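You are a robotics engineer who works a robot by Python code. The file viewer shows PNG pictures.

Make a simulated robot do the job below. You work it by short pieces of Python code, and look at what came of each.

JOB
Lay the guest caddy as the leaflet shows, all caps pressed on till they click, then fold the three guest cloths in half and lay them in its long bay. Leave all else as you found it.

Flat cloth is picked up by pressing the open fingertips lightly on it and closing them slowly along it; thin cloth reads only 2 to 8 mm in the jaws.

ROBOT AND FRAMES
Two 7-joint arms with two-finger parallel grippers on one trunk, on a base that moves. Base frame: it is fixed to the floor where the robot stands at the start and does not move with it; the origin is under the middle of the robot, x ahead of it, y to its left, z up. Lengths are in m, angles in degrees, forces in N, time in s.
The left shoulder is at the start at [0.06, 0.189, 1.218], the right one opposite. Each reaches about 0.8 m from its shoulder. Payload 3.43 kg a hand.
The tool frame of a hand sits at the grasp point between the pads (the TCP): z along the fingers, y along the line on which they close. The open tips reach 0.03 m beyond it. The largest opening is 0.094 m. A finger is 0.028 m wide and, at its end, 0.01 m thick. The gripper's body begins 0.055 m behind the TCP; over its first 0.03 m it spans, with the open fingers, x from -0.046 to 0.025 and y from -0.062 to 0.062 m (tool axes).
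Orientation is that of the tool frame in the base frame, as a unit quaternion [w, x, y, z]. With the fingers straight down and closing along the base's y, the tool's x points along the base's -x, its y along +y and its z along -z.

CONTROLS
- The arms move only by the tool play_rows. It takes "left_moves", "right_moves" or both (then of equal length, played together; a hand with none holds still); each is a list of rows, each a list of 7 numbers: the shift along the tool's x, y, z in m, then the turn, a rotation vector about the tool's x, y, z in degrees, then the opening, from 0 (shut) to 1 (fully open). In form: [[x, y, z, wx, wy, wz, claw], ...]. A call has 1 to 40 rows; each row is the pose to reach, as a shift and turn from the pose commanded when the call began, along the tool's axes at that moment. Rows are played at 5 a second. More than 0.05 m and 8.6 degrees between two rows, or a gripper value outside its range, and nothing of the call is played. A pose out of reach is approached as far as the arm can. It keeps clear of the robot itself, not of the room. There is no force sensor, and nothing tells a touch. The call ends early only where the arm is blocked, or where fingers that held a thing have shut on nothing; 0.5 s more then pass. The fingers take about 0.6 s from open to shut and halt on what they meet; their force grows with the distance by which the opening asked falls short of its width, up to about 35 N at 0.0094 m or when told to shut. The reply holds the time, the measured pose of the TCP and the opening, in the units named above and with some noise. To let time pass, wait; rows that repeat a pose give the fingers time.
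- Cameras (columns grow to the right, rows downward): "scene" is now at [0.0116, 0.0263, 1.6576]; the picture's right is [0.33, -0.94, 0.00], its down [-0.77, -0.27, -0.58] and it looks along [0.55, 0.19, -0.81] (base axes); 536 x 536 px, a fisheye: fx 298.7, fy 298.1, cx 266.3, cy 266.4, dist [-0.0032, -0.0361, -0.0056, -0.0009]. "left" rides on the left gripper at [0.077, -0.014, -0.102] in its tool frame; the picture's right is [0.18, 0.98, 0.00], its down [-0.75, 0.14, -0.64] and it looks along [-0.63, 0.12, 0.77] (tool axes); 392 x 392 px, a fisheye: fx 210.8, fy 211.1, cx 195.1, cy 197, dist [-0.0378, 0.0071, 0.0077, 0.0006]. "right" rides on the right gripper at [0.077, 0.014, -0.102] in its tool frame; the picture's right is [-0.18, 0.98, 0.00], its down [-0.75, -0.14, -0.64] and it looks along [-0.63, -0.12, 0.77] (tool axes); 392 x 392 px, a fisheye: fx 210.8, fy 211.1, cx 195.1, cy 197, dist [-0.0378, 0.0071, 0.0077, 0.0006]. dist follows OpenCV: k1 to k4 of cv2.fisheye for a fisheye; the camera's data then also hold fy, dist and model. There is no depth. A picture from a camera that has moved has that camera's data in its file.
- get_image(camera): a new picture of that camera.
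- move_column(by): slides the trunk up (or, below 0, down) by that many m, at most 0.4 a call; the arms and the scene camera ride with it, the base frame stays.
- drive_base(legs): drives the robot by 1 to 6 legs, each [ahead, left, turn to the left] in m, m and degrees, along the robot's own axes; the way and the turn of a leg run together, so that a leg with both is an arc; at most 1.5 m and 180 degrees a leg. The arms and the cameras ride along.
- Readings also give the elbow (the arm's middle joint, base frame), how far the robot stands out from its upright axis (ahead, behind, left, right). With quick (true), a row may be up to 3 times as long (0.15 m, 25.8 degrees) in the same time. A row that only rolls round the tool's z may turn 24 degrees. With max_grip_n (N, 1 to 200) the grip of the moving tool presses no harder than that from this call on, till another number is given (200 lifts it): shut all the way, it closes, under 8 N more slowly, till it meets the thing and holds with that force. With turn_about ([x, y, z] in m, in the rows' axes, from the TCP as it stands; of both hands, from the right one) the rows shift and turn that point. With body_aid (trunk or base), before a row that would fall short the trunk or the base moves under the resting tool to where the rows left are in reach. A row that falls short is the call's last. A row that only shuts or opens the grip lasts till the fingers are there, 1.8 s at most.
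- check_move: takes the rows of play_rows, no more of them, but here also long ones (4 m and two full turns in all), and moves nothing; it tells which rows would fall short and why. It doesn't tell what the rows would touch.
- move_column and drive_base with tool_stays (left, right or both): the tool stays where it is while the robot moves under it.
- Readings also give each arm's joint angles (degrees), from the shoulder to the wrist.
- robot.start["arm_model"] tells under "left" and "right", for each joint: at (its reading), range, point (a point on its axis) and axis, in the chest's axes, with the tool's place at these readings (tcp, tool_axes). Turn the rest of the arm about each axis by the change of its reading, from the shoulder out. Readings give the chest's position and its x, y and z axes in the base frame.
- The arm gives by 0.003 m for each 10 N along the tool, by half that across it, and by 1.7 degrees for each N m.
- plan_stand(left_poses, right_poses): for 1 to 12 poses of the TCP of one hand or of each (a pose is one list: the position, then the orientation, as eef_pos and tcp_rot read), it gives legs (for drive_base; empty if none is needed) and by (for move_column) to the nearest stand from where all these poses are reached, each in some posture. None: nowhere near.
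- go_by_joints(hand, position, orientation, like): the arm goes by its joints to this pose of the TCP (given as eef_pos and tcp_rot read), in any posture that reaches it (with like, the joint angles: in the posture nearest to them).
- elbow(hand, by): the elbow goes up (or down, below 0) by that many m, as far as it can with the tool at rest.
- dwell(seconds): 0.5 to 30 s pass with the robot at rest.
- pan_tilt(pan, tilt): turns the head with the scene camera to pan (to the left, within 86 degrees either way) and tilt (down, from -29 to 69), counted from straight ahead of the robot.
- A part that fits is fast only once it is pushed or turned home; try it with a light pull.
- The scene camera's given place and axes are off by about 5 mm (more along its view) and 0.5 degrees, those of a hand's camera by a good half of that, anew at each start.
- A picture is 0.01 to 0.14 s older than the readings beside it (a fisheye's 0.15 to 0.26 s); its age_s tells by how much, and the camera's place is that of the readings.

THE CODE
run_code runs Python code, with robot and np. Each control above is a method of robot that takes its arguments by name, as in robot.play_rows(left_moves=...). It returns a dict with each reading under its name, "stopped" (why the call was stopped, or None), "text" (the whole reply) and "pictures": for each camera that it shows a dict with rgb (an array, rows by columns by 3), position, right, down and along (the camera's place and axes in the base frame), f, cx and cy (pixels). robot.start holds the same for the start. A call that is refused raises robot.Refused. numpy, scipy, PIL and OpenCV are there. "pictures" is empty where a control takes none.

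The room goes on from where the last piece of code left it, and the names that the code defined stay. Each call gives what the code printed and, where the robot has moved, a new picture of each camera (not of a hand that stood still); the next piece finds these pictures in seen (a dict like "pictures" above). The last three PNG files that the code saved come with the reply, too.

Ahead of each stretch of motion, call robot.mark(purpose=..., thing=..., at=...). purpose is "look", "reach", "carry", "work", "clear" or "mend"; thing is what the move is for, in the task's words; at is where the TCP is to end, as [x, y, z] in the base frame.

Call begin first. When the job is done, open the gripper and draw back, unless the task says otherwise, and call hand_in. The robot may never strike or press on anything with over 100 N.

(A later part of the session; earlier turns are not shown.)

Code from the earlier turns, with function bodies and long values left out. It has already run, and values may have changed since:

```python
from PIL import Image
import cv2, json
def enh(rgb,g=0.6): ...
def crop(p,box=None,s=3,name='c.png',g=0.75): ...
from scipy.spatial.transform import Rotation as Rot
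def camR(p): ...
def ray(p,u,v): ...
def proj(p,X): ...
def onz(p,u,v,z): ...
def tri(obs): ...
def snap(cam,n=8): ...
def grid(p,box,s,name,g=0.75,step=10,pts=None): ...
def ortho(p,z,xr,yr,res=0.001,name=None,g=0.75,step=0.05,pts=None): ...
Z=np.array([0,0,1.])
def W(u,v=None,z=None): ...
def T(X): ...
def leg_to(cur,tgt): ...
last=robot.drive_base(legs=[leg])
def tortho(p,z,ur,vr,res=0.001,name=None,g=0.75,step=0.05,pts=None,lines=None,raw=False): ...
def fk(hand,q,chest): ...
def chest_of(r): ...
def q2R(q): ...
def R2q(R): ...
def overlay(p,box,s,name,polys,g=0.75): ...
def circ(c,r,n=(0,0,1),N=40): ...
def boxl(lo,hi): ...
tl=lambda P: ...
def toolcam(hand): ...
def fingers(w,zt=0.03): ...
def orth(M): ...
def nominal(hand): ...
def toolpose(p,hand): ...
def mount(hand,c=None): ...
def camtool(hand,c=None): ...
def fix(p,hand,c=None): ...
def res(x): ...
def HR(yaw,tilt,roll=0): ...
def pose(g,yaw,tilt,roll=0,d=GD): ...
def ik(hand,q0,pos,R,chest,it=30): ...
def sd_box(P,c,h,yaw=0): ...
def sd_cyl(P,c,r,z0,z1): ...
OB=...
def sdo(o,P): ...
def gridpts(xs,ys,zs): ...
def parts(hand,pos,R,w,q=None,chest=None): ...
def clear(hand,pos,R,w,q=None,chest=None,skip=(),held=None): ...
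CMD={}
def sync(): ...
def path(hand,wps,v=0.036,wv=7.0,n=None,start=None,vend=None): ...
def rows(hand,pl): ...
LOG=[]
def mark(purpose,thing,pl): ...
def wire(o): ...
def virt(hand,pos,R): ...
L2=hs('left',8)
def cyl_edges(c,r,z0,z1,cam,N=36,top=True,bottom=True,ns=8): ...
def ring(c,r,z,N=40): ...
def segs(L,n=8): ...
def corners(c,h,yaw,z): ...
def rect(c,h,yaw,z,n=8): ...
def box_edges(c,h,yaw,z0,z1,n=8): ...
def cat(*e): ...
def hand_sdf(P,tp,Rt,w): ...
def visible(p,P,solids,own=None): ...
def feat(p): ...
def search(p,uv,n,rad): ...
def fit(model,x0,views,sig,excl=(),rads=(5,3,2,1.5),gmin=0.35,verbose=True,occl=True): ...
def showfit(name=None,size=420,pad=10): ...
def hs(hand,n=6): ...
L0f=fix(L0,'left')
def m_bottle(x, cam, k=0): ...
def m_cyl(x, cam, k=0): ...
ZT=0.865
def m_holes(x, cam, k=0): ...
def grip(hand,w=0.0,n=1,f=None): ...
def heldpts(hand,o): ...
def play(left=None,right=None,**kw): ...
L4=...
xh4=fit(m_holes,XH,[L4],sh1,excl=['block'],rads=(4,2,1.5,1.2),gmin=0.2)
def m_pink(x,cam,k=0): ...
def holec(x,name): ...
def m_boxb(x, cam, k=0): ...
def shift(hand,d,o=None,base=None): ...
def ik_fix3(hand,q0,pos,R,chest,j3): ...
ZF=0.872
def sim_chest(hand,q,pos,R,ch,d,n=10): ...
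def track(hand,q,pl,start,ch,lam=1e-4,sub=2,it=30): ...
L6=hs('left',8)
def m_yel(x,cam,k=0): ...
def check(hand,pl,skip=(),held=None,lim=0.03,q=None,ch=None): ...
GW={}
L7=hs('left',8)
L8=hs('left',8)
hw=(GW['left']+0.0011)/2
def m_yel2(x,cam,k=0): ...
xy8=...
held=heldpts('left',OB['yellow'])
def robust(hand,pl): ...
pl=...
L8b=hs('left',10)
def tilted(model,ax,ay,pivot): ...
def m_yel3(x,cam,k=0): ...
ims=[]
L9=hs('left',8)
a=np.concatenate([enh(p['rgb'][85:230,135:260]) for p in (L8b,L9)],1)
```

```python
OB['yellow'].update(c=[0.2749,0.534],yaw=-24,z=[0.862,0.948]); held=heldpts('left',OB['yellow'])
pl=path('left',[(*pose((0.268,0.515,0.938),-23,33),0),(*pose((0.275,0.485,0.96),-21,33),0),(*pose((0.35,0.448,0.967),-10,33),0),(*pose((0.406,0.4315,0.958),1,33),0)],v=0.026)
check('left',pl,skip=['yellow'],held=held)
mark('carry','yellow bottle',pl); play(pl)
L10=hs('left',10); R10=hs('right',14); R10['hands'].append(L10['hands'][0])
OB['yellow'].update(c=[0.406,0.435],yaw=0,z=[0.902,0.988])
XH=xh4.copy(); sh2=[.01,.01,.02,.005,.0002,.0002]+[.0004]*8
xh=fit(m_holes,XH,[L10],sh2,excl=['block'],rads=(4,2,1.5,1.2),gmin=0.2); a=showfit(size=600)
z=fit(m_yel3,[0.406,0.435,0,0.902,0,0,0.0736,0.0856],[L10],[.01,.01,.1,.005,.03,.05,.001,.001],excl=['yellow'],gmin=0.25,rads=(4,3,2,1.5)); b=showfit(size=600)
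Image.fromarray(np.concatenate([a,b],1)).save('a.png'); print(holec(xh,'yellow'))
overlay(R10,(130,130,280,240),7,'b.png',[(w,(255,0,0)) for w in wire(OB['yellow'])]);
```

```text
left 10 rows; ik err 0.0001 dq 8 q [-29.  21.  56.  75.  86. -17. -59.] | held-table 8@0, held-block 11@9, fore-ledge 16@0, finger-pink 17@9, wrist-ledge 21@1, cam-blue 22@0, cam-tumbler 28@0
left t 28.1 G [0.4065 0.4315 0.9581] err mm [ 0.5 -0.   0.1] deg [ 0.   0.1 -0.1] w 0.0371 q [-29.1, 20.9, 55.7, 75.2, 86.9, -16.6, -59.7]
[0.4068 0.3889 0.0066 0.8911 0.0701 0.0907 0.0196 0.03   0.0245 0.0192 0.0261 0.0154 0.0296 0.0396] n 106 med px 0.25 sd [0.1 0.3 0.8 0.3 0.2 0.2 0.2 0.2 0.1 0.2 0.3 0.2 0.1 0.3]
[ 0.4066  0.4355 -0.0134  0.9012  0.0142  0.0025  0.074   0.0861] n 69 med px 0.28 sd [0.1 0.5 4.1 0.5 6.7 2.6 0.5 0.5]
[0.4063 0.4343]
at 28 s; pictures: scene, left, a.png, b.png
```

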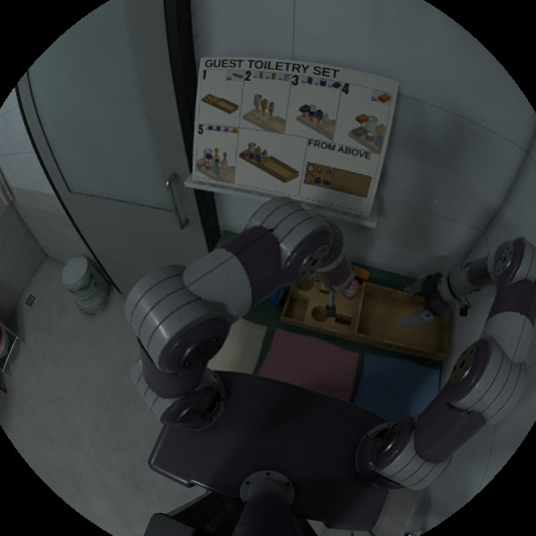

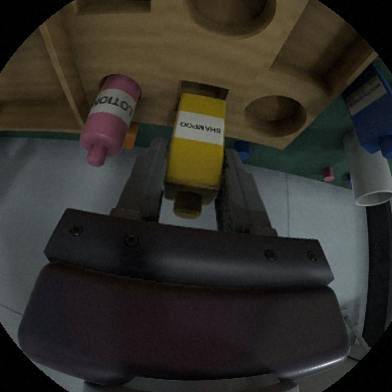

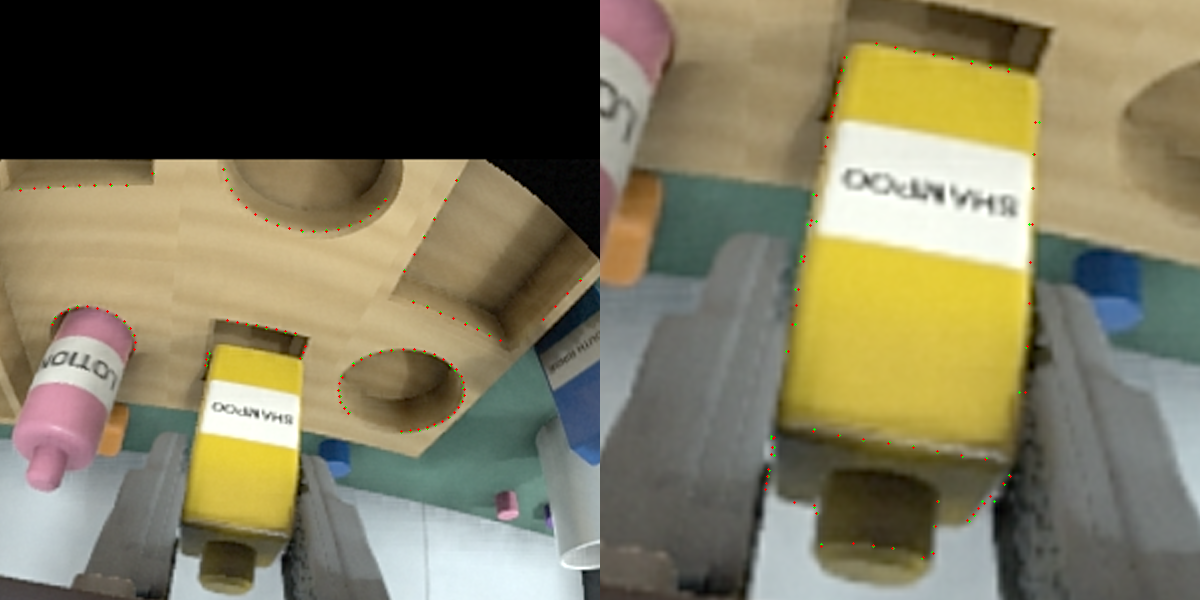

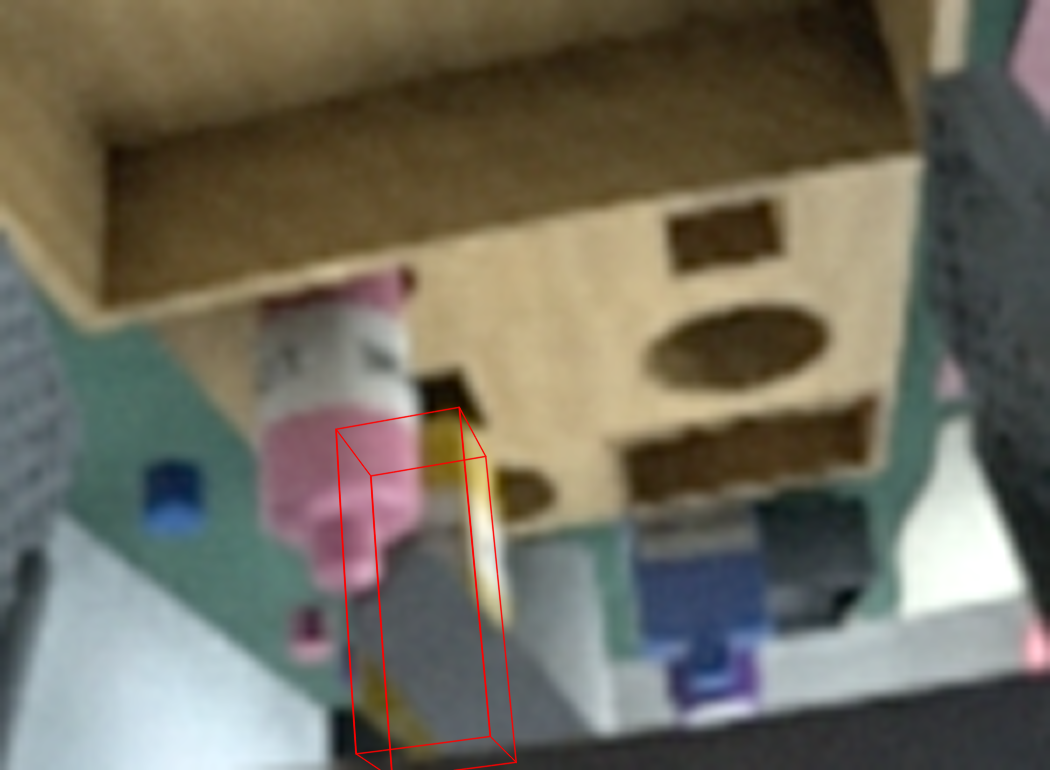

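```python
def m_yel4(x,cam,k=0): return m_boxb(np.array([x[0],x[1],x[2],0.0165,0.0165,x[3],x[3]+0.0715,0.0087,x[3]+0.0835]),cam)
z1=fit(m_yel4,[0.4066,0.433,0,0.905],[L10],[.01,.01,.1,.005],excl=['yellow'],gmin=0.25,rads=(3,2,1.5))
z2=fit(m_yel4,[0.4066,0.4345,0,0.905],[R10],[.0003,.01,.005,.005],excl=['yellow'],gmin=0.2,rads=(2,1.5,1.2))
pl=path('left',[(*pose((0.4057,0.433,0.951),2.2,33),0),(*pose((0.4057,0.433,0.9265),2.2,33),0)],v=0.011)
mark('carry','yellow bottle',pl); play(pl)
L11=hs('left',6); R11=hs('right',10)
crop(L11,(120,60,290,230),5,'a.png'); crop(R11,(130,130,280,240),6,'b.png')
```

```text
[ 0.407   0.4321 -0.0146  0.9044] n 71 med px 0.33 sd [0.1 0.3 3.8 0.2]
[0.4066 0.434  0.0034 0.9065] n 29 med px 0.15 sd [0.3 0.3 4.7 0.3]
left t 29.9 G [0.4071 0.4331 0.9271] err mm [1.3 0.2 0.6] deg [-0.1 -0.1 -0.1] w 0.0371 q [-29.2, 24.6, 59.9, 68.8, 83.2, -17.1, -54.6]
at 30 s; pictures: scene, left, a.png, b.png
```

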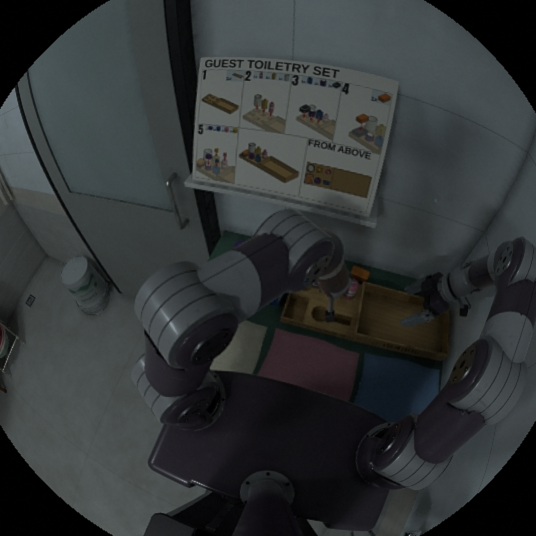

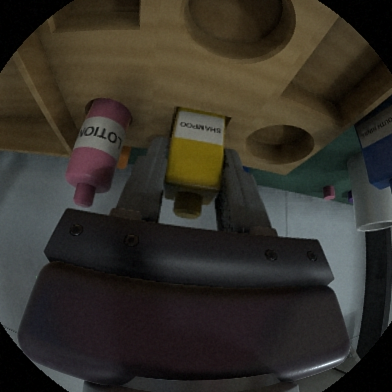

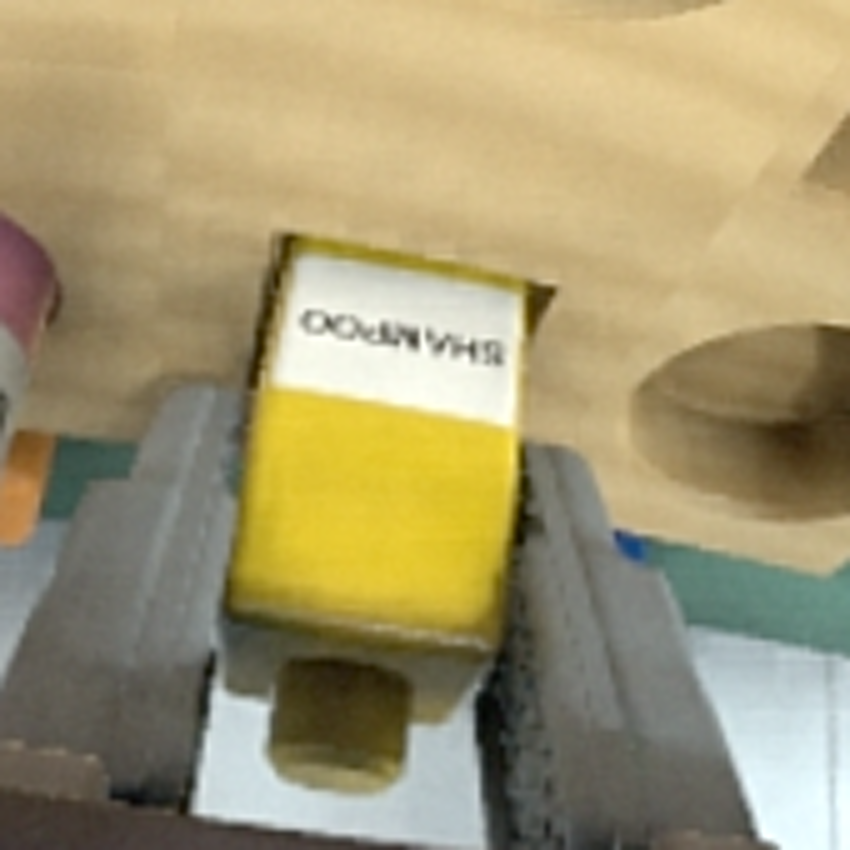

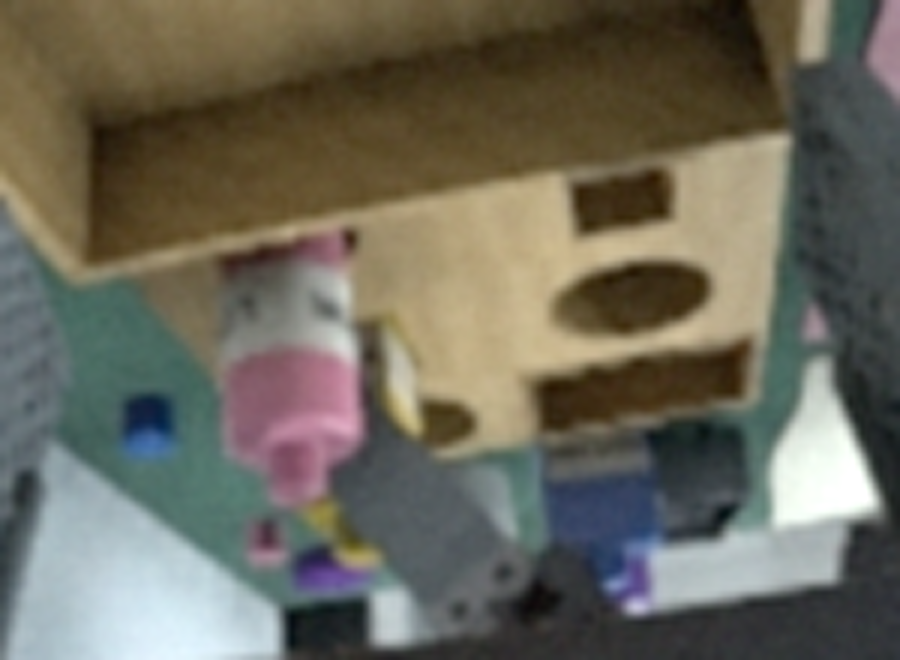

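```python
OB['yellow'].update(c=[0.4066,0.4345],yaw=0.5,z=[ZF,ZF+0.0835]); GW['left']=0
def m_blue(x,cam,k=0): return m_boxb(x,cam)
xbl=fit(m_blue,[0.269,0.367,0,0.0115,0.023,ZT,0.932,0.008,0.946],[L2,L6,L4],[.01,.01,.1,.003,.003,.001,.01,.002,.01],excl=['blue'],gmin=0.25); showfit('a.png',420)
xt6=fit(m_cyl,[0.19,0.437,0.0276,ZT,0.949],[L2,L6],[.01,.01,.004,.004,.015],excl=['tumbler']); showfit('b.png',420)
st=shift('left',(0,0,0),0.048)
for y1,t1,y2 in((0,24,0),(-12,24,0),(-12,24,-12),(-20,24,-20)):
    pl=path('left',[(*pose((0.404,0.40,0.975),2,31),0.048),(*pose((0.36,0.395,0.99),y1/3,29),0.056),(*pose((0.2,0.405,0.99),y1,t1),0.074),(*pose((0.19,0.43,0.955),y1,t1),0.074),(*pose((0.19,0.437,0.935),y1,t1),0.072)],start=st)
    q=check('left',pl); robust('left',pl)
    p2=path('left',[(*pose((0.195,0.437,0.965),y1,t1),0.055),(*pose((0.26,0.437,0.98),(y1+y2)/2,t1),0.055),(*pose((0.336,0.434,0.975),y2,t1),0.055),(*pose((0.336,0.434,0.942),y2,t1),0.055)],start=pl[-1])
    check('left',p2,q=q,skip=['tumbler'])
```

```text
[ 0.2716  0.3686 -0.0637  0.0119  0.0223  0.8659  0.9273  0.0084  0.9378] n 109 med px 0.27 sd [0.2 0.2 5.4 0.1 0.2 0.9 0.5 0.1 0.4]
[0.192  0.4399 0.0286 0.8614 0.9439] n 115 med px 0.28 sd [0.1 0.2 0.1 0.5 0.2]
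left 11 rows; ik err 0.0001 dq 10 q [  6.  21.  55.  79.  73.   2. -77.] | finger-yellow 6@0, finger-tumbler 8@10, finger-pink 12@0, finger-blue 20@4
  robust [([55.0, 73.0, 2.0], np.float64(0.0003), 9), ([55.0, 73.0, 2.0], np.float64(0.0003), 9), ([55.0, 73.0, 2.0], np.float64(0.0003), 9)]
left 7 rows; ik err 0.0001 dq 9 q [-17.  34.  31.  94.  77.  -7. -60.] | finger-yellow 9@6, finger-blue 23@6, wrist-ledge 28@2
left 11 rows; ik err 0.0001 dq 9 q [  9.  19.  60.  75.  64.   9. -82.] | finger-yellow 6@0, finger-tumbler 8@9, finger-pink 12@0, finger-blue 20@4
  robust [([59.0, 65.0, 9.0], np.float64(0.0003), 9), ([59.0, 65.0, 9.0], np.float64(0.0002), 9), ([59.0, 65.0, 9.0], np.float64(0.0003), 9)]
left 7 rows; ik err 0.0001 dq 14 q [-17.  38.  23.  99.  66.  -8. -49.] | finger-yellow 9@6, finger-blue 23@6, wrist-ledge 28@2
left 11 rows; ik err 0.0001 dq 9 q [  9.  19.  60.  75.  64.   9. -82.] | finger-yellow 6@0, finger-tumbler 8@9, finger-pink 12@0, finger-blue 20@4
  robust [([59.0, 65.0, 9.0], np.float64(0.0003), 9), ([59.0, 65.0, 9.0], np.float64(0.0002), 9), ([59.0, 65.0, 9.0], np.float64(0.0003), 9)]
left 7 rows; ik err 0.0002 dq 10 q [-14.  28.  42.  87.  62.  -2. -58.] | finger-yellow 8@6, wrist-ledge 26@2, finger-blue 29@0
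left 11 rows; ik err 0.0001 dq 8 q [ 10.  19.  62.  71.  59.  13. -85.] | finger-yellow 6@0, finger-tumbler 8@9, finger-pink 12@0, finger-blue 20@6
  robust [([61.0, 60.0, 13.0], np.float64(0.0003), 9), ([61.0, 60.0, 13.0], np.float64(0.0003), 9), ([61.0, 60.0, 13.0], np.float64(0.0003), 9)]
left 7 rows; ik err 0.0002 dq 7 q [-12.  24.  50.  81.  56.   3. -62.] | finger-yellow 8@6, wrist-ledge 24@2, finger-blue 27@1
at 30 s; pictures: a.png, b.png
```

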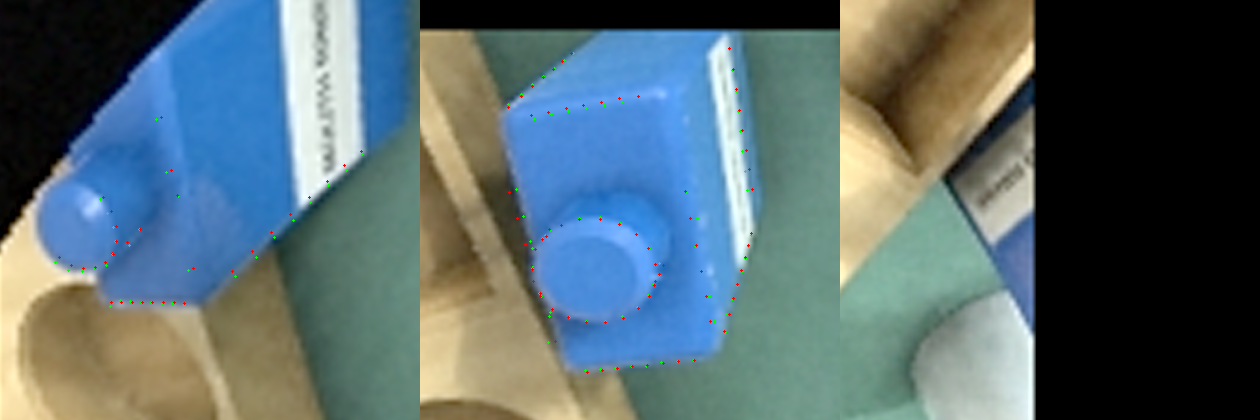

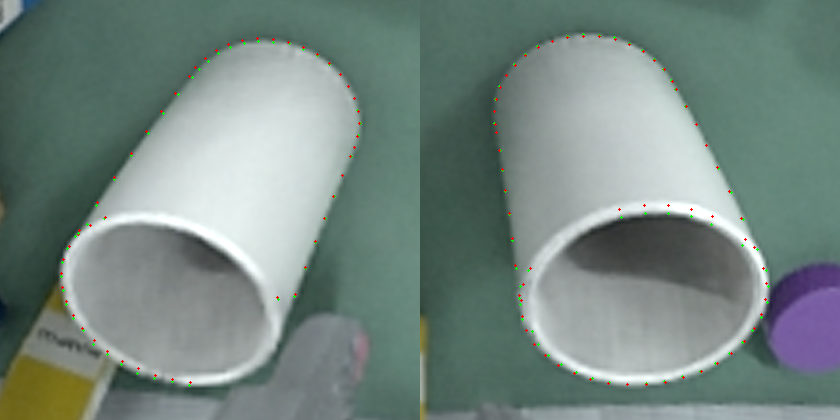

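```python
OB['blue'].update(c=list(xbl[:2]),h=[0.012,0.0225],yaw=-6.4,z=[ZT,0.94]); OB['tumbler'].update(c=[0.191,0.4385],r=0.028,z=[ZT,0.947])
mark('clear','yellow bottle',st[0]); play([st])
y1,t1=-22,23
pl=path('left',[(*pose((0.404,0.402,0.972),2,31),0.048),(*pose((0.36,0.395,0.988),-6,29),0.056),(*pose((0.195,0.41,0.988),y1,t1),0.076),(*pose((0.1885,0.432,0.957),y1,t1),0.076),(*pose((0.1903,0.4385,0.931),y1,t1),0.074)],v=0.032)
check('left',pl); robust('left',pl)
mark('reach','tumbler',pl); play(pl)
L12=hs('left',8)
xt=fit(m_cyl,[0.191,0.4385,0.028,ZT,0.947],[L12],[.01,.01,.0001,.004,.015],excl=['tumbler']); showfit('a.png',600);
```

```text
left t 30.8 G [0.4054 0.4327 0.9273] err mm [-0.2 -0.2  0.8] deg [-0.3  0.4 -0.1] w 0.0481 q [-29.2, 25.1, 58.8, 69.5, 84.0, -17.3, -55.6]
left 12 rows; ik err 0.0001 dq 8 q [ 10.  22.  58.  73.  57.  14. -86.] | finger-yellow 6@0, finger-tumbler 8@10, finger-pink 12@0, finger-blue 29@11
  robust [([57.0, 58.0, 14.0], np.float64(0.0003), 8), ([57.0, 58.0, 14.0], np.float64(0.0003), 8), ([57.0, 58.0, 14.0], np.float64(0.0003), 8)]
left t 33.7 G [0.1891 0.4374 0.9325] err mm [-1.2 -1.1  1.5] deg [-0.1  0.   0.1] w 0.0758 q [10.5, 22.2, 56.0, 74.6, 58.8, 13.7, -87.1]
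[0.1912 0.4379 0.028  0.8655 0.9468] n 52 med px 0.18 sd [0.2 0.5 0.1 0.9 0.3]
at 34 s; pictures: scene, left, a.png
```

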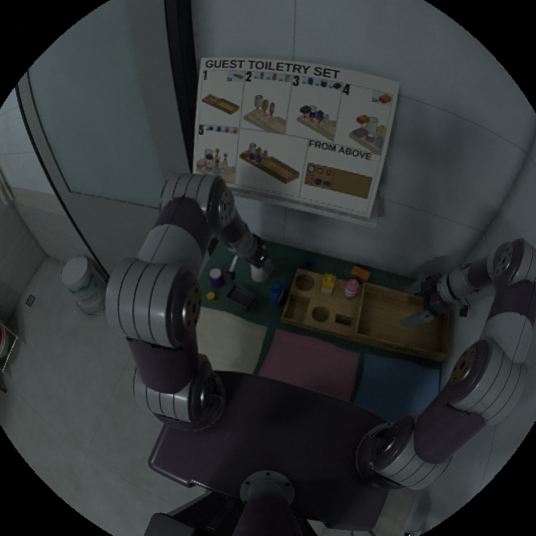

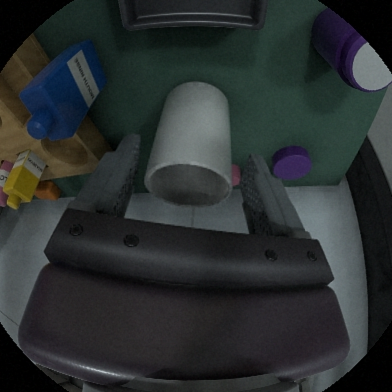

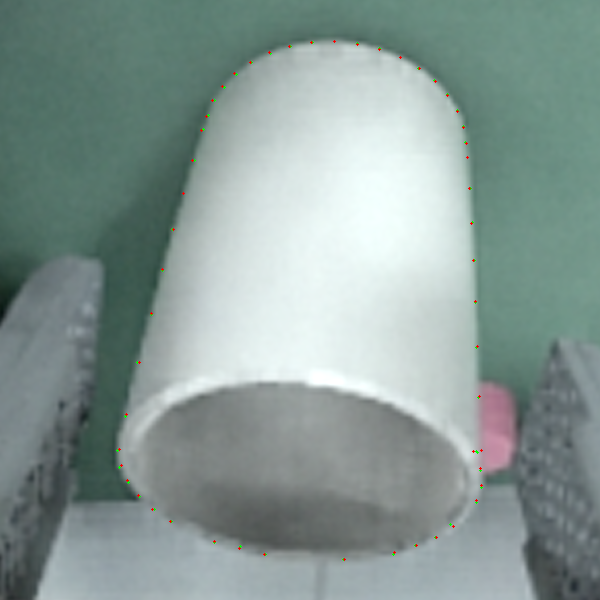

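```python
play([shift('left',(0.0013,0,0),0.066),shift('left',(0.0013,0,0),0.0)],max_grip_n=20); GW['left']=last['left_gripper_width']
assert 0.05<GW['left']<0.062
held=heldpts('left',OB['tumbler'])
pl=path('left',[(*pose((0.197,0.437,0.958),y1,t1),0),(*pose((0.25,0.434,0.974),y1,t1),0),(*pose((0.32,0.434,0.974),y1,t1),0),(*pose((0.336,0.4335,0.967),y1,t1),0)],v=0.028)
check('left',pl,skip=['tumbler'],held=held)
mark('carry','tumbler',pl); play(pl)
L13=hs('left',10); R13=hs('right',14); R13['hands'].append(L13['hands'][0])
OB['tumbler'].update(c=[0.336,0.434],z=[0.901,0.983])
xh=fit(m_holes,XH,[L13],sh2,excl=['block'],rads=(4,2,1.5,1.2),gmin=0.2); a=showfit(size=600)
xt=fit(m_cyl,[0.336,0.434,0.028,0.901,0.9825],[L13],[.01,.01,.0001,.004,.015],excl=['tumbler']); b=showfit(size=600)
Image.fromarray(np.concatenate([a,b],1)).save('a.png'); print(holec(xh,'tumbler'))
overlay(R13,(130,130,280,240),7,'b.png',[(W(circ([0.337,0.436,0.892],0.0305)),(255,0,0))]+[(w,(0,255,0)) for w in wire(dict(c=[0.337,0.436],r=0.028,z=[0.902,0.98]))]);
```

```text
left t 34.9 G [0.1907 0.4381 0.9328] err mm [-0.8 -0.5  1.8] deg [0.  0.1 0. ] w 0.0553 q [10.2, 22.1, 56.0, 74.6, 58.9, 13.4, -86.9]
left 8 rows; ik err 0.0001 dq 4 q [-12.  28.  34.  92.  54.   4. -62.] | held-block 9@7, finger-yellow 13@7, held-blue 14@3, held-table 16@0, wrist-ledge 24@5, finger-blue 25@2, held-yellow 27@7, fore-ledge 30@2
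left t 36.9 G [0.336  0.4326 0.9684] err mm [ 0.  -0.9  1.4] deg [-0.1  0.1  0.1] w 0.0553 q [-12.0, 27.5, 33.8, 93.1, 50.2, 4.2, -58.0]
[0.4092 0.3916 0.0037 0.8853 0.0701 0.0907 0.0198 0.0299 0.0253 0.019  0.0258 0.0146 0.0296 0.0399] n 95 med px 0.23 sd [0.3 0.2 1.2 0.5 0.2 0.2 0.4 0.2 0.1 0.3 0.3 0.2 0.2 0.3]
[0.3365 0.4359 0.028  0.8926 0.9806] n 53 med px 0.43 sd [0.2 0.6 0.1 1.  0.4]
[0.3388 0.4365]
at 37 s; pictures: scene, left, a.png, b.png
```

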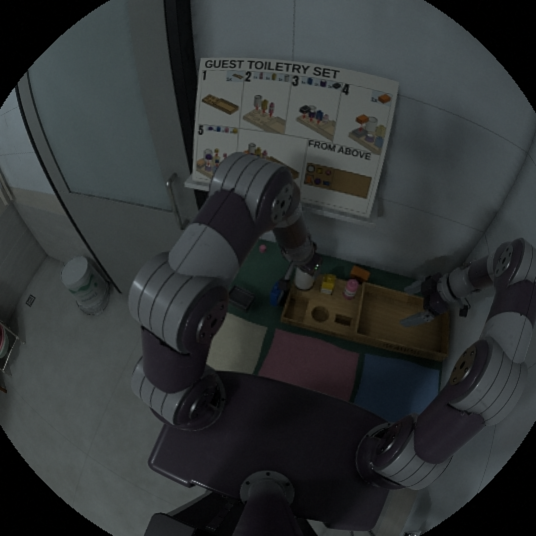

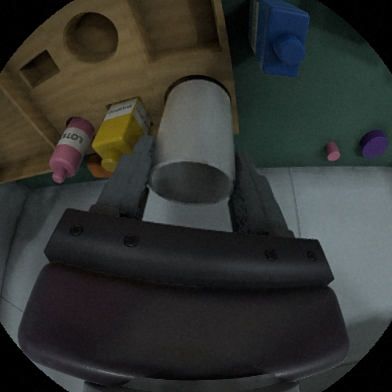

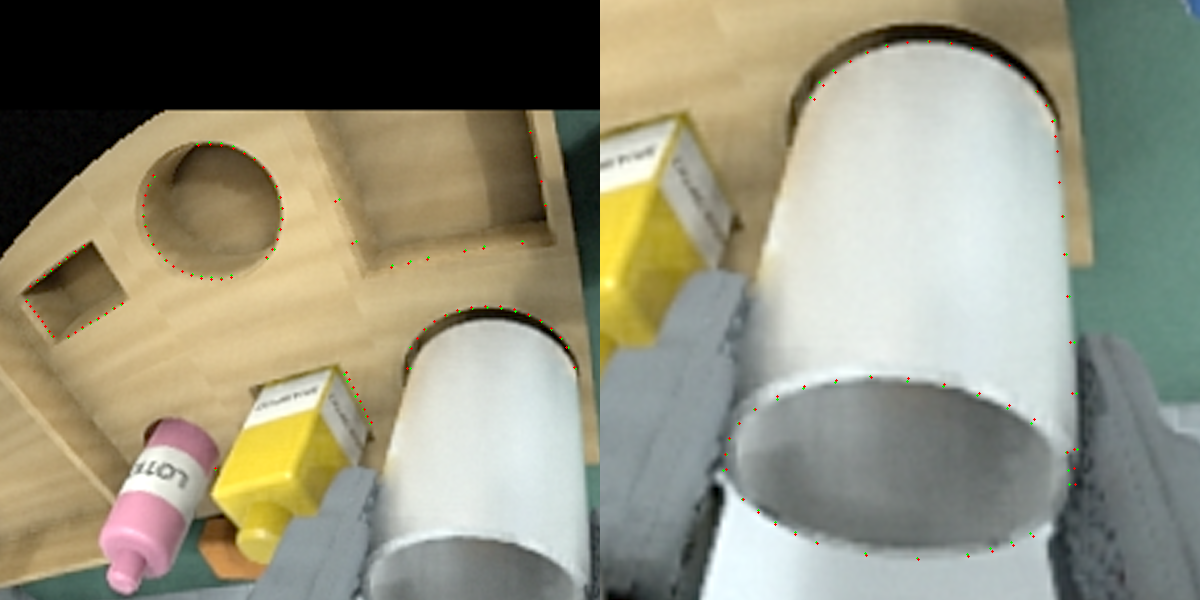

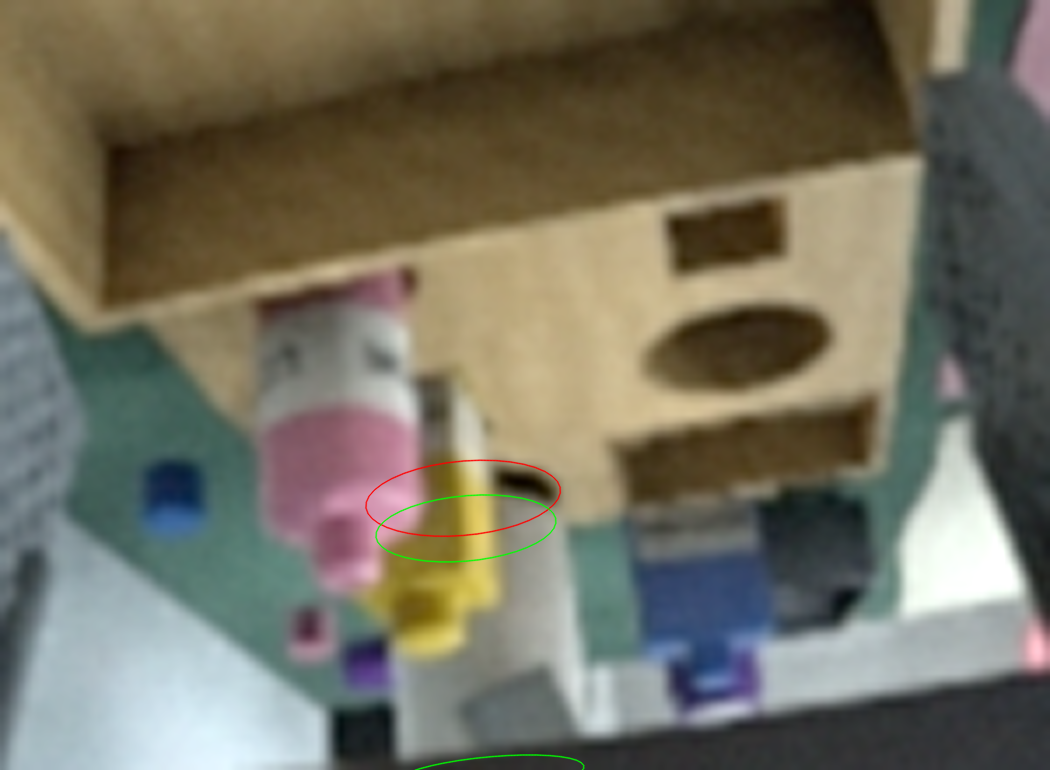

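```python
XH=np.array([0.4061,0.3884,0.0035,0.891,0.070,0.0905,0.0198,0.0308,0.0261,0.0198,0.0259,0.0148,0.0301,0.0408])
def m_holesn(x,cam,k=0):
    y=XH.copy(); y[:4]=x; P,D,_=m_holes(y,cam); P0_,D0,_=m_holes(XH,cam)
    out=np.cross(D0,Z); d=cam-P0_; d/=np.linalg.norm(d,axis=1,keepdims=True)
    keep=(out*d).sum(1)>-0.05
    return P[keep],D[keep],[]
def holes(p,sz=0.004,**k):
    x=fit(m_holesn,XH[:4],[p],[.01,.01,.01,sz],excl=['block'],rads=(3,2,1.5,1.2),gmin=0.2,**k); y=XH.copy(); y[:4]=x; return y
for p in (L4,L10,L13): xh=holes(p); print(holec(xh,'tumbler'))
showfit('a.png',700)
def m_tum(x,cam,k=0):
    P,D=cyl_edges(x[:2],0.028,x[2],x[2]+0.0813,cam); a=np.r_[np.arange(9,28),np.arange(36,len(P))]
    return P[a],D[a],[]
xt=fit(m_tum,[0.3365,0.4325,0.9014],[L13],[.01,.01,.004],excl=['tumbler'],rads=(2,1.5,1.2)); showfit('b.png',600)
xt12=fit(m_tum,[0.191,0.438,0.8655],[L12],[.01,.01,.004],excl=['tumbler'],rads=(2,1.5,1.2),occl=False)
```

```text
[0.4061 0.3883 0.0026 0.8913] n 63 med px 0.13 sd [0.2 0.2 0.9 0.3]
[0.3359 0.4332]
[0.4067 0.3896 0.0013 0.8912] n 50 med px 0.15 sd [0.1 0.3 0.9 0.3]
[0.3366 0.4347]
[0.4081 0.3903 0.0019 0.8905] n 77 med px 0.19 sd [0.1 0.1 0.9 0.3]
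[0.3379 0.4354]
[0.3358 0.4316 0.9006] n 44 med px 0.21 sd [0.1 0.2 0.2]
[0.1911 0.4378 0.8656] n 47 med px 0.15 sd [0.1 0.2 0.2]
at 37 s; pictures: a.png, b.png
```

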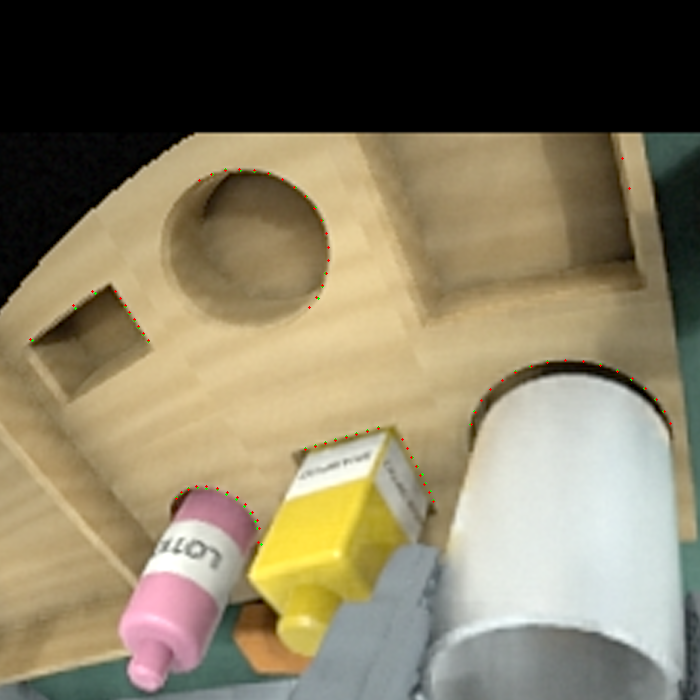

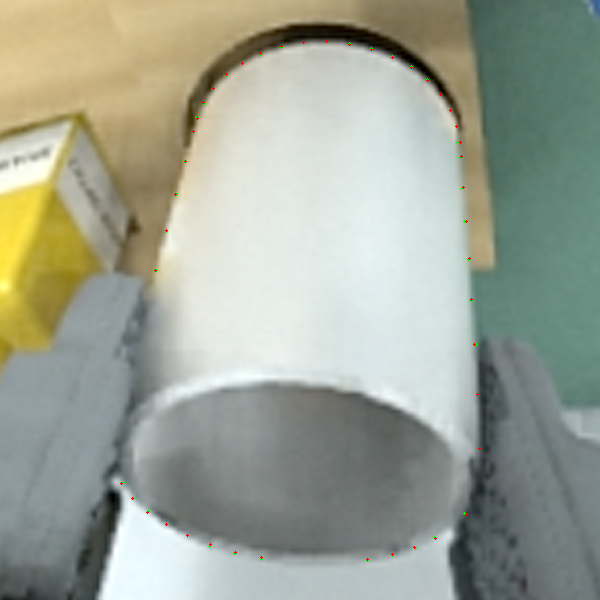

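```python
pl=path('left',[shift('left',(0.002,0.0031,-0.005)),shift('left',(0.002,0.0031,-0.029))],v=0.010)
mark('carry','tumbler',pl); play(pl)
L14=hs('left',6)
crop(L14,(110,50,290,230),5,'a.png')
xbl=fit(m_blue,xbl,[L12,L13,L14,L6],[.01,.01,.1,.003,.003,.001,.01,.002,.01],excl=['blue'],gmin=0.25); showfit('b.png',340)
def m_dish(x,cam,k=0): # u v yaw hu hv z0 z1
    return (*box_edges(x[:2],x[3:5],x[2]*100,x[5],x[6]),[dict(c=x[:2],h=x[3:5],yaw=x[2]*100,z=[x[5],x[6]])])
xd=fit(m_dish,[0.168,0.326,-0.08,0.038,0.027,ZT,0.9],[L0f,L2,L12],[.01,.01,.1,.003,.003,.001,.01],excl=['dish'],gmin=0.25); showfit('c.png',450);
```

```text
left t 38.3 G [0.3378 0.4362 0.9409] err mm [-0.2 -0.5  2.9] deg [0.1 0.1 0.1] w 0.0553 q [-12.1, 27.3, 44.2, 83.2, 53.1, 3.9, -60.8]
[ 0.2702  0.3672 -0.0761  0.0119  0.0221  0.8658  0.9284  0.0082  0.9411] n 239 med px 0.30 sd [0.1 0.1 2.5 0.1 0.1 0.6 0.1 0.1 0.1]
[ 0.1717  0.3294 -0.116   0.0369  0.0271  0.864   0.8913] n 90 med px 0.32 sd [0.2 0.1 2.8 0.1 0.1 0.9 0.5]
at 38 s; pictures: scene, left, a.png, b.png, c.png
```

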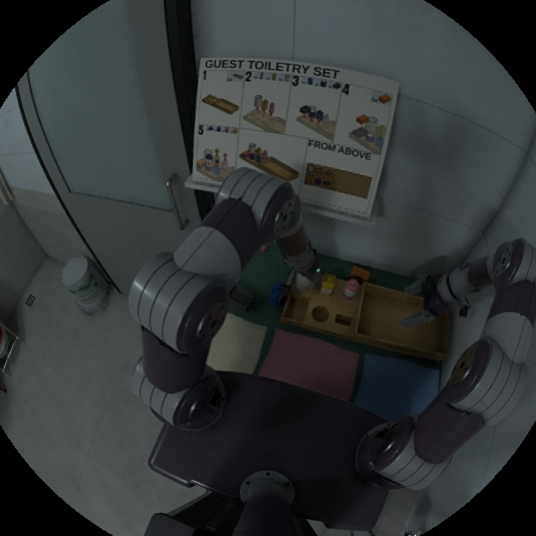

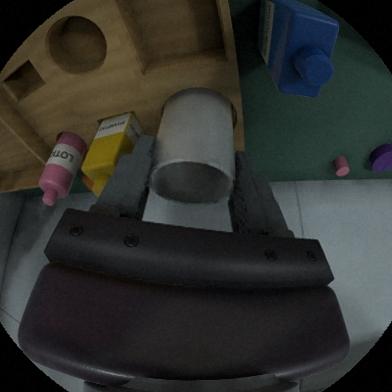

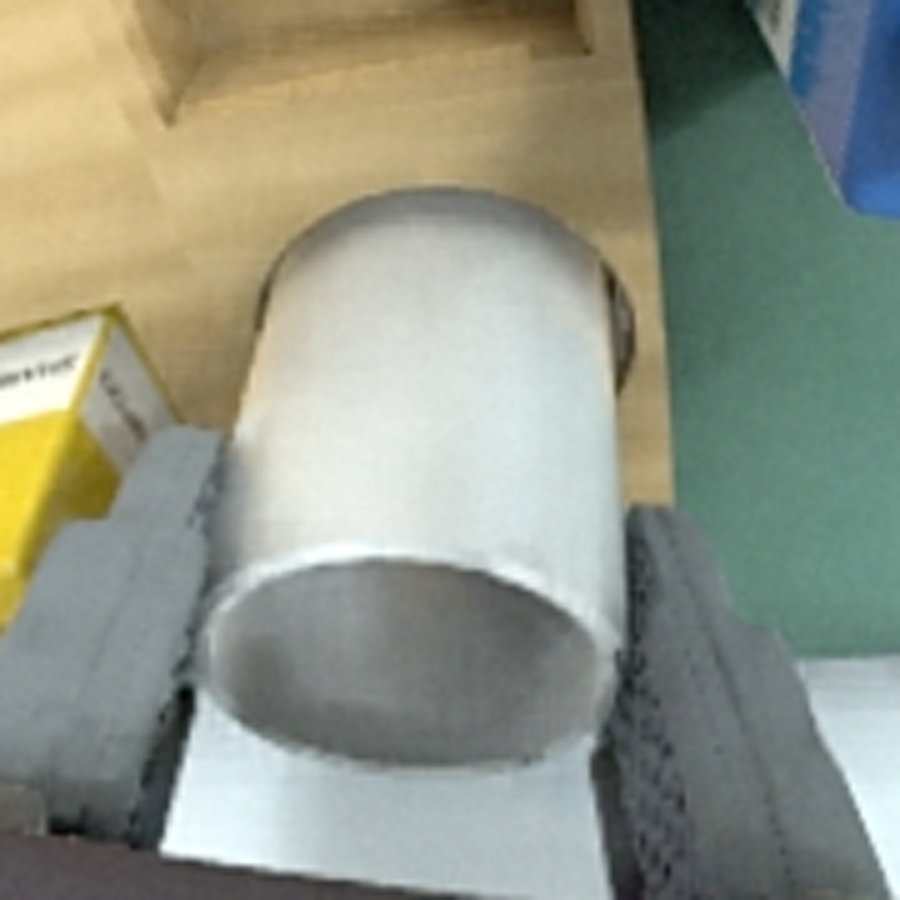

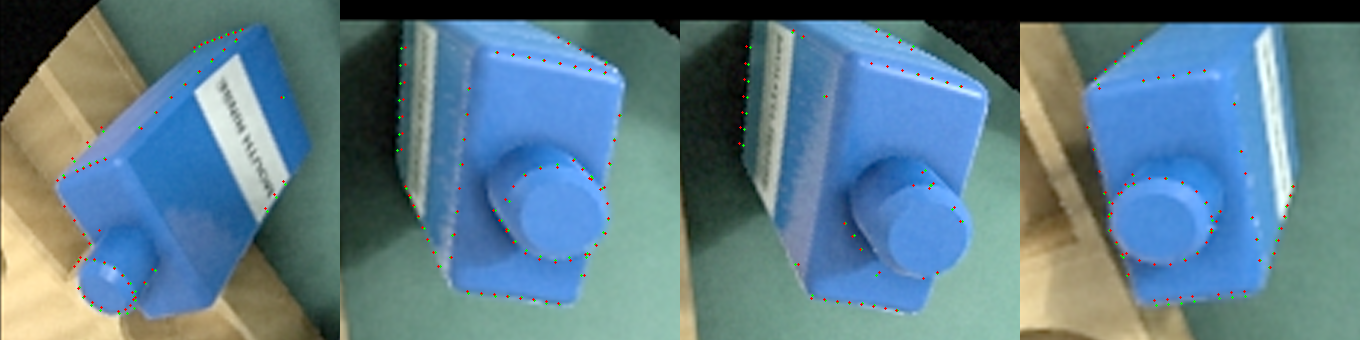

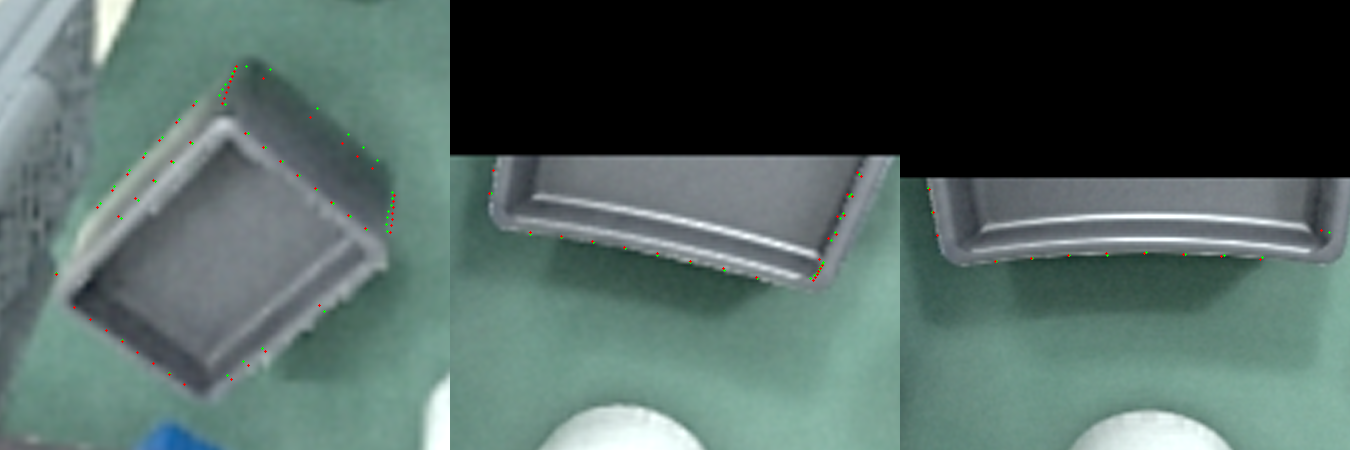

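```python
OB['tumbler'].update(c=[0.3375,0.435],z=[ZF,ZF+0.0815]); GW['left']=0
OB['blue'].update(c=[0.2702,0.3672],h=[0.012,0.0222],yaw=-7.6,z=[ZT,0.941]); OB['dish'].update(c=[0.171,0.329],h=[0.0375,0.027],yaw=-11.6,z=[ZT,0.895])
st=shift('left',(0,0,0.0012),0.068)
pl=path('left',[(*pose((0.331,0.421,0.982),-24,22),0.068),(*pose((0.30,0.385,0.99),-48,19),0.068),(*pose((0.258,0.369,0.975),-92,15),0.066),(*pose((0.264,0.368,0.945),-97.6,15),0.066),(*pose((0.2702,0.3672,0.917),-97.6,15),0.064)],start=st,v=0.028,wv=7.5)
check('left',pl); robust('left',pl)
```

```text
left 15 rows; ik err 0.0002 dq 8 q [   2.   29.   48.   76.   29.   32. -124.] | finger-yellow 5@0, finger-tumbler 6@0, wrist-ledge 7@11, finger-blue 10@14, fore-ledge 11@11, finger-block 19@14, wrist-leaflet 28@11
  robust [([47.0, 29.0, 32.0], np.float64(0.0002), 8), ([47.0, 29.0, 32.0], np.float64(0.0003), 8), ([47.0, 29.0, 32.0], np.float64(0.0008), 8)]
at 38 s; pictures: none, as the robot has not moved
```

```python
pl=path('left',[(*pose((0.331,0.421,0.98),-24,22),0.068),(*pose((0.295,0.372,0.985),-48,20),0.068),(*pose((0.236,0.352,0.962),-90,18),0.066),(*pose((0.243,0.370,0.931),-97.6,18),0.066),(*pose((0.2702,0.3672,0.915),-97.6,18),0.064)],start=st,v=0.028,wv=7.5)
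check('left',pl); 
mark('clear','tumbler',st[0]); play([st])
mark('reach','blue bottle',pl); play(pl)
L15=hs('left',8)
def m_blue2(x,cam,k=0): return m_boxb(np.array([x[0],x[1],x[2],0.012,0.0222,x[3],x[3]+0.0628,0.0083,x[3]+0.0755]),cam)
xb=fit(m_blue2,[0.2702,0.3672,-0.076,ZT],[L15],[.01,.01,.1,.004],excl=['blue'],gmin=0.25); showfit('a.png',600);
```

```text
left 15 rows; ik err 0.0001 dq 10 q [   4.   26.   56.   69.   31.   36. -127.] | finger-yellow 5@0, finger-tumbler 6@0, finger-blue 10@13, finger-block 17@14, wrist-ledge 20@12, fore-ledge 21@12, finger-dish 27@12
left t 38.8 G [0.3379 0.4361 0.94  ] err mm [-0.1 -0.5  0.8] deg [0.  0.2 0.1] w 0.0682 q [-12.2, 27.3, 44.2, 83.3, 53.1, 3.8, -60.8]
left t 42.9 G [0.2705 0.3669 0.9162] err mm [ 0.3 -0.3  1.3] deg [0.1 0.2 0.2] w 0.0652 q [3.3, 28.2, 49.6, 75.4, 32.7, 34.1, -127.9]
[ 0.2665  0.3688 -0.0885  0.868 ] n 76 med px 0.40 sd [0.3 0.1 6.  0.3]
at 43 s; pictures: scene, left, a.png
```

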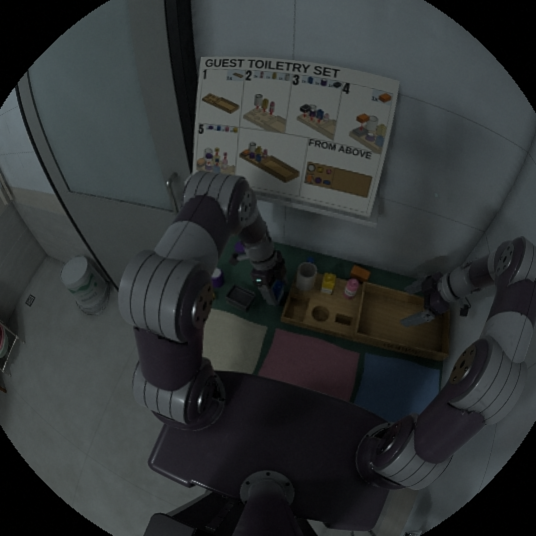

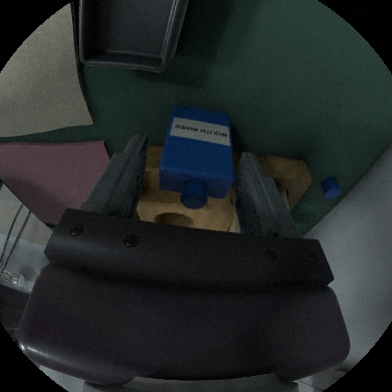

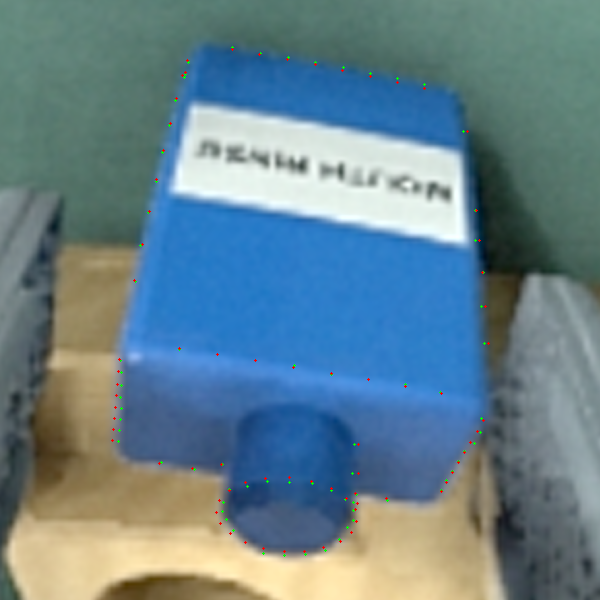

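```python
play([shift('left',(0.0,0.0013,0),0.056),shift('left',(0.0,0.0013,0),0.0)],max_grip_n=20); GW['left']=last['left_gripper_width']
assert 0.04<GW['left']<0.054
OB['blue'].update(c=[0.27,0.3683],h=[0.012,0.023],yaw=-8.3)
held=heldpts('left',OB['blue'])
pl=path('left',[(*pose((0.268,0.358,0.94),-96,18),0),(*pose((0.285,0.34,0.958),-85,18),0),(*pose((0.38,0.335,0.962),-42,18),0),(*pose((0.465,0.342,0.958),-4,18),0),(*pose((0.4765,0.344,0.95),0.8,18),0)],v=0.028,wv=7.5)
check('left',pl,skip=['blue'],held=held); robust('left',pl)
```

```text
left t 44.4 G [0.2704 0.3685 0.9165] err mm [ 0.1 -0.   1.5] deg [-0.  -0.1  0.2] w 0.0472 q [3.5, 28.6, 49.3, 75.0, 32.7, 34.6, -127.9]
left 16 rows; ik err 0.0002 dq 20 q [-40.  54. -11. 116. 121. -14. -81.] | held-block 8@15, held-table 15@0, finger-bayL 15@15, held-bayL 16@15, wrist-ledge 26@0, fore-ledge 27@0
  robust [([-9.0, 121.0, -14.0], np.float64(0.0003), 19), ([-6.0, 121.0, -14.0], np.float64(0.0004), 18), ([-5.0, 121.0, -14.0], np.float64(0.0026), 16)]
at 44 s; pictures: scene, left
```

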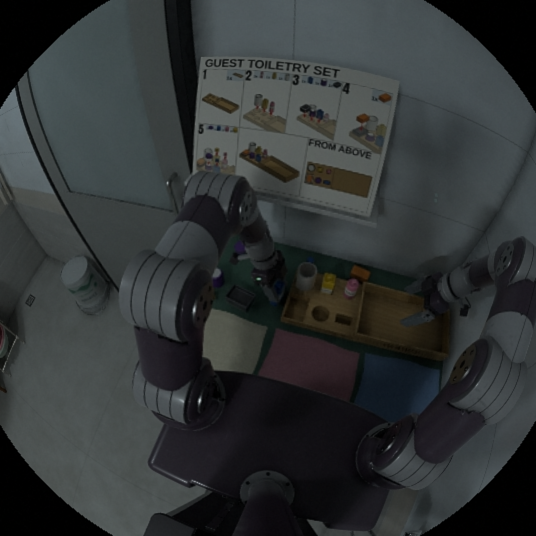

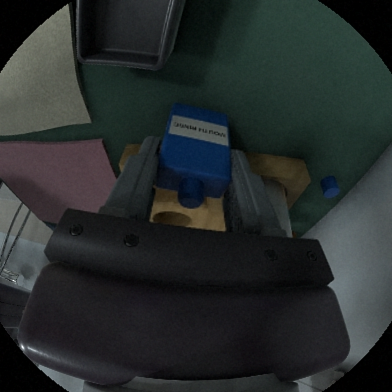

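```python
cands={}
for nm,w in dict(a=[((0.40,0.34,0.962),-62),((0.468,0.344,0.958),-25)],b=[((0.42,0.34,0.962),-70),((0.474,0.345,0.958),-45)],c=[((0.36,0.345,0.96),-48),((0.45,0.346,0.958),-18)]).items():
    pl=path('left',[(*pose((0.268,0.358,0.94),-96,18),0),(*pose((0.29,0.342,0.958),-88,18),0)]+[(*pose(g,y,18),0) for g,y in w]+[(*pose((0.4765,0.344,0.952),0.8,18),0)],v=0.03,wv=7.5)
    check('left',pl,skip=['blue'],held=held); robust('left',pl); cands[nm]=pl
```

```text
left 16 rows; ik err 0.0002 dq 45 q [-40.  55. -13. 117. 122. -14. -81.] | held-block 10@15, held-bayL 16@13, held-table 16@0, finger-bayL 17@15, wrist-ledge 26@0, fore-ledge 27@0, finger-tumbler 30@3
  robust [([-13.0, 122.0, -14.0], np.float64(0.0003), 43), ([-13.0, 122.0, -14.0], np.float64(0.0037), 30), ([-13.0, 122.0, -14.0], np.float64(0.0071), 24)]
left 17 rows; ik err 0.0006 dq 91 q [-40.  55. -13. 117. 122. -14. -81.] | held-block 10@16, held-bayL 13@12, held-table 16@0, finger-bayL 17@16, wrist-ledge 26@0, fore-ledge 27@0, finger-bayF 29@12
  robust [([-21.0, -58.0, 14.0], np.float64(0.0003), 89), ([-13.0, 122.0, -14.0], np.float64(0.0066), 45), ([-13.0, 122.0, -14.0], np.float64(0.0105), 31)]
left 16 rows; ik err 0.0002 dq 26 q [-40.  55. -13. 117. 122. -14. -81.] | held-block 10@15, held-table 15@0, held-bayL 16@15, finger-bayL 17@15, finger-tumbler 24@6, wrist-ledge 26@0, fore-ledge 27@0
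  robust [([-12.0, 122.0, -14.0], np.float64(0.0003), 25), ([-11.0, 122.0, -14.0], np.float64(0.0011), 21), ([-9.0, 122.0, -14.0], np.float64(0.0041), 19)]
at 44 s; pictures: none, as the robot has not moved
```

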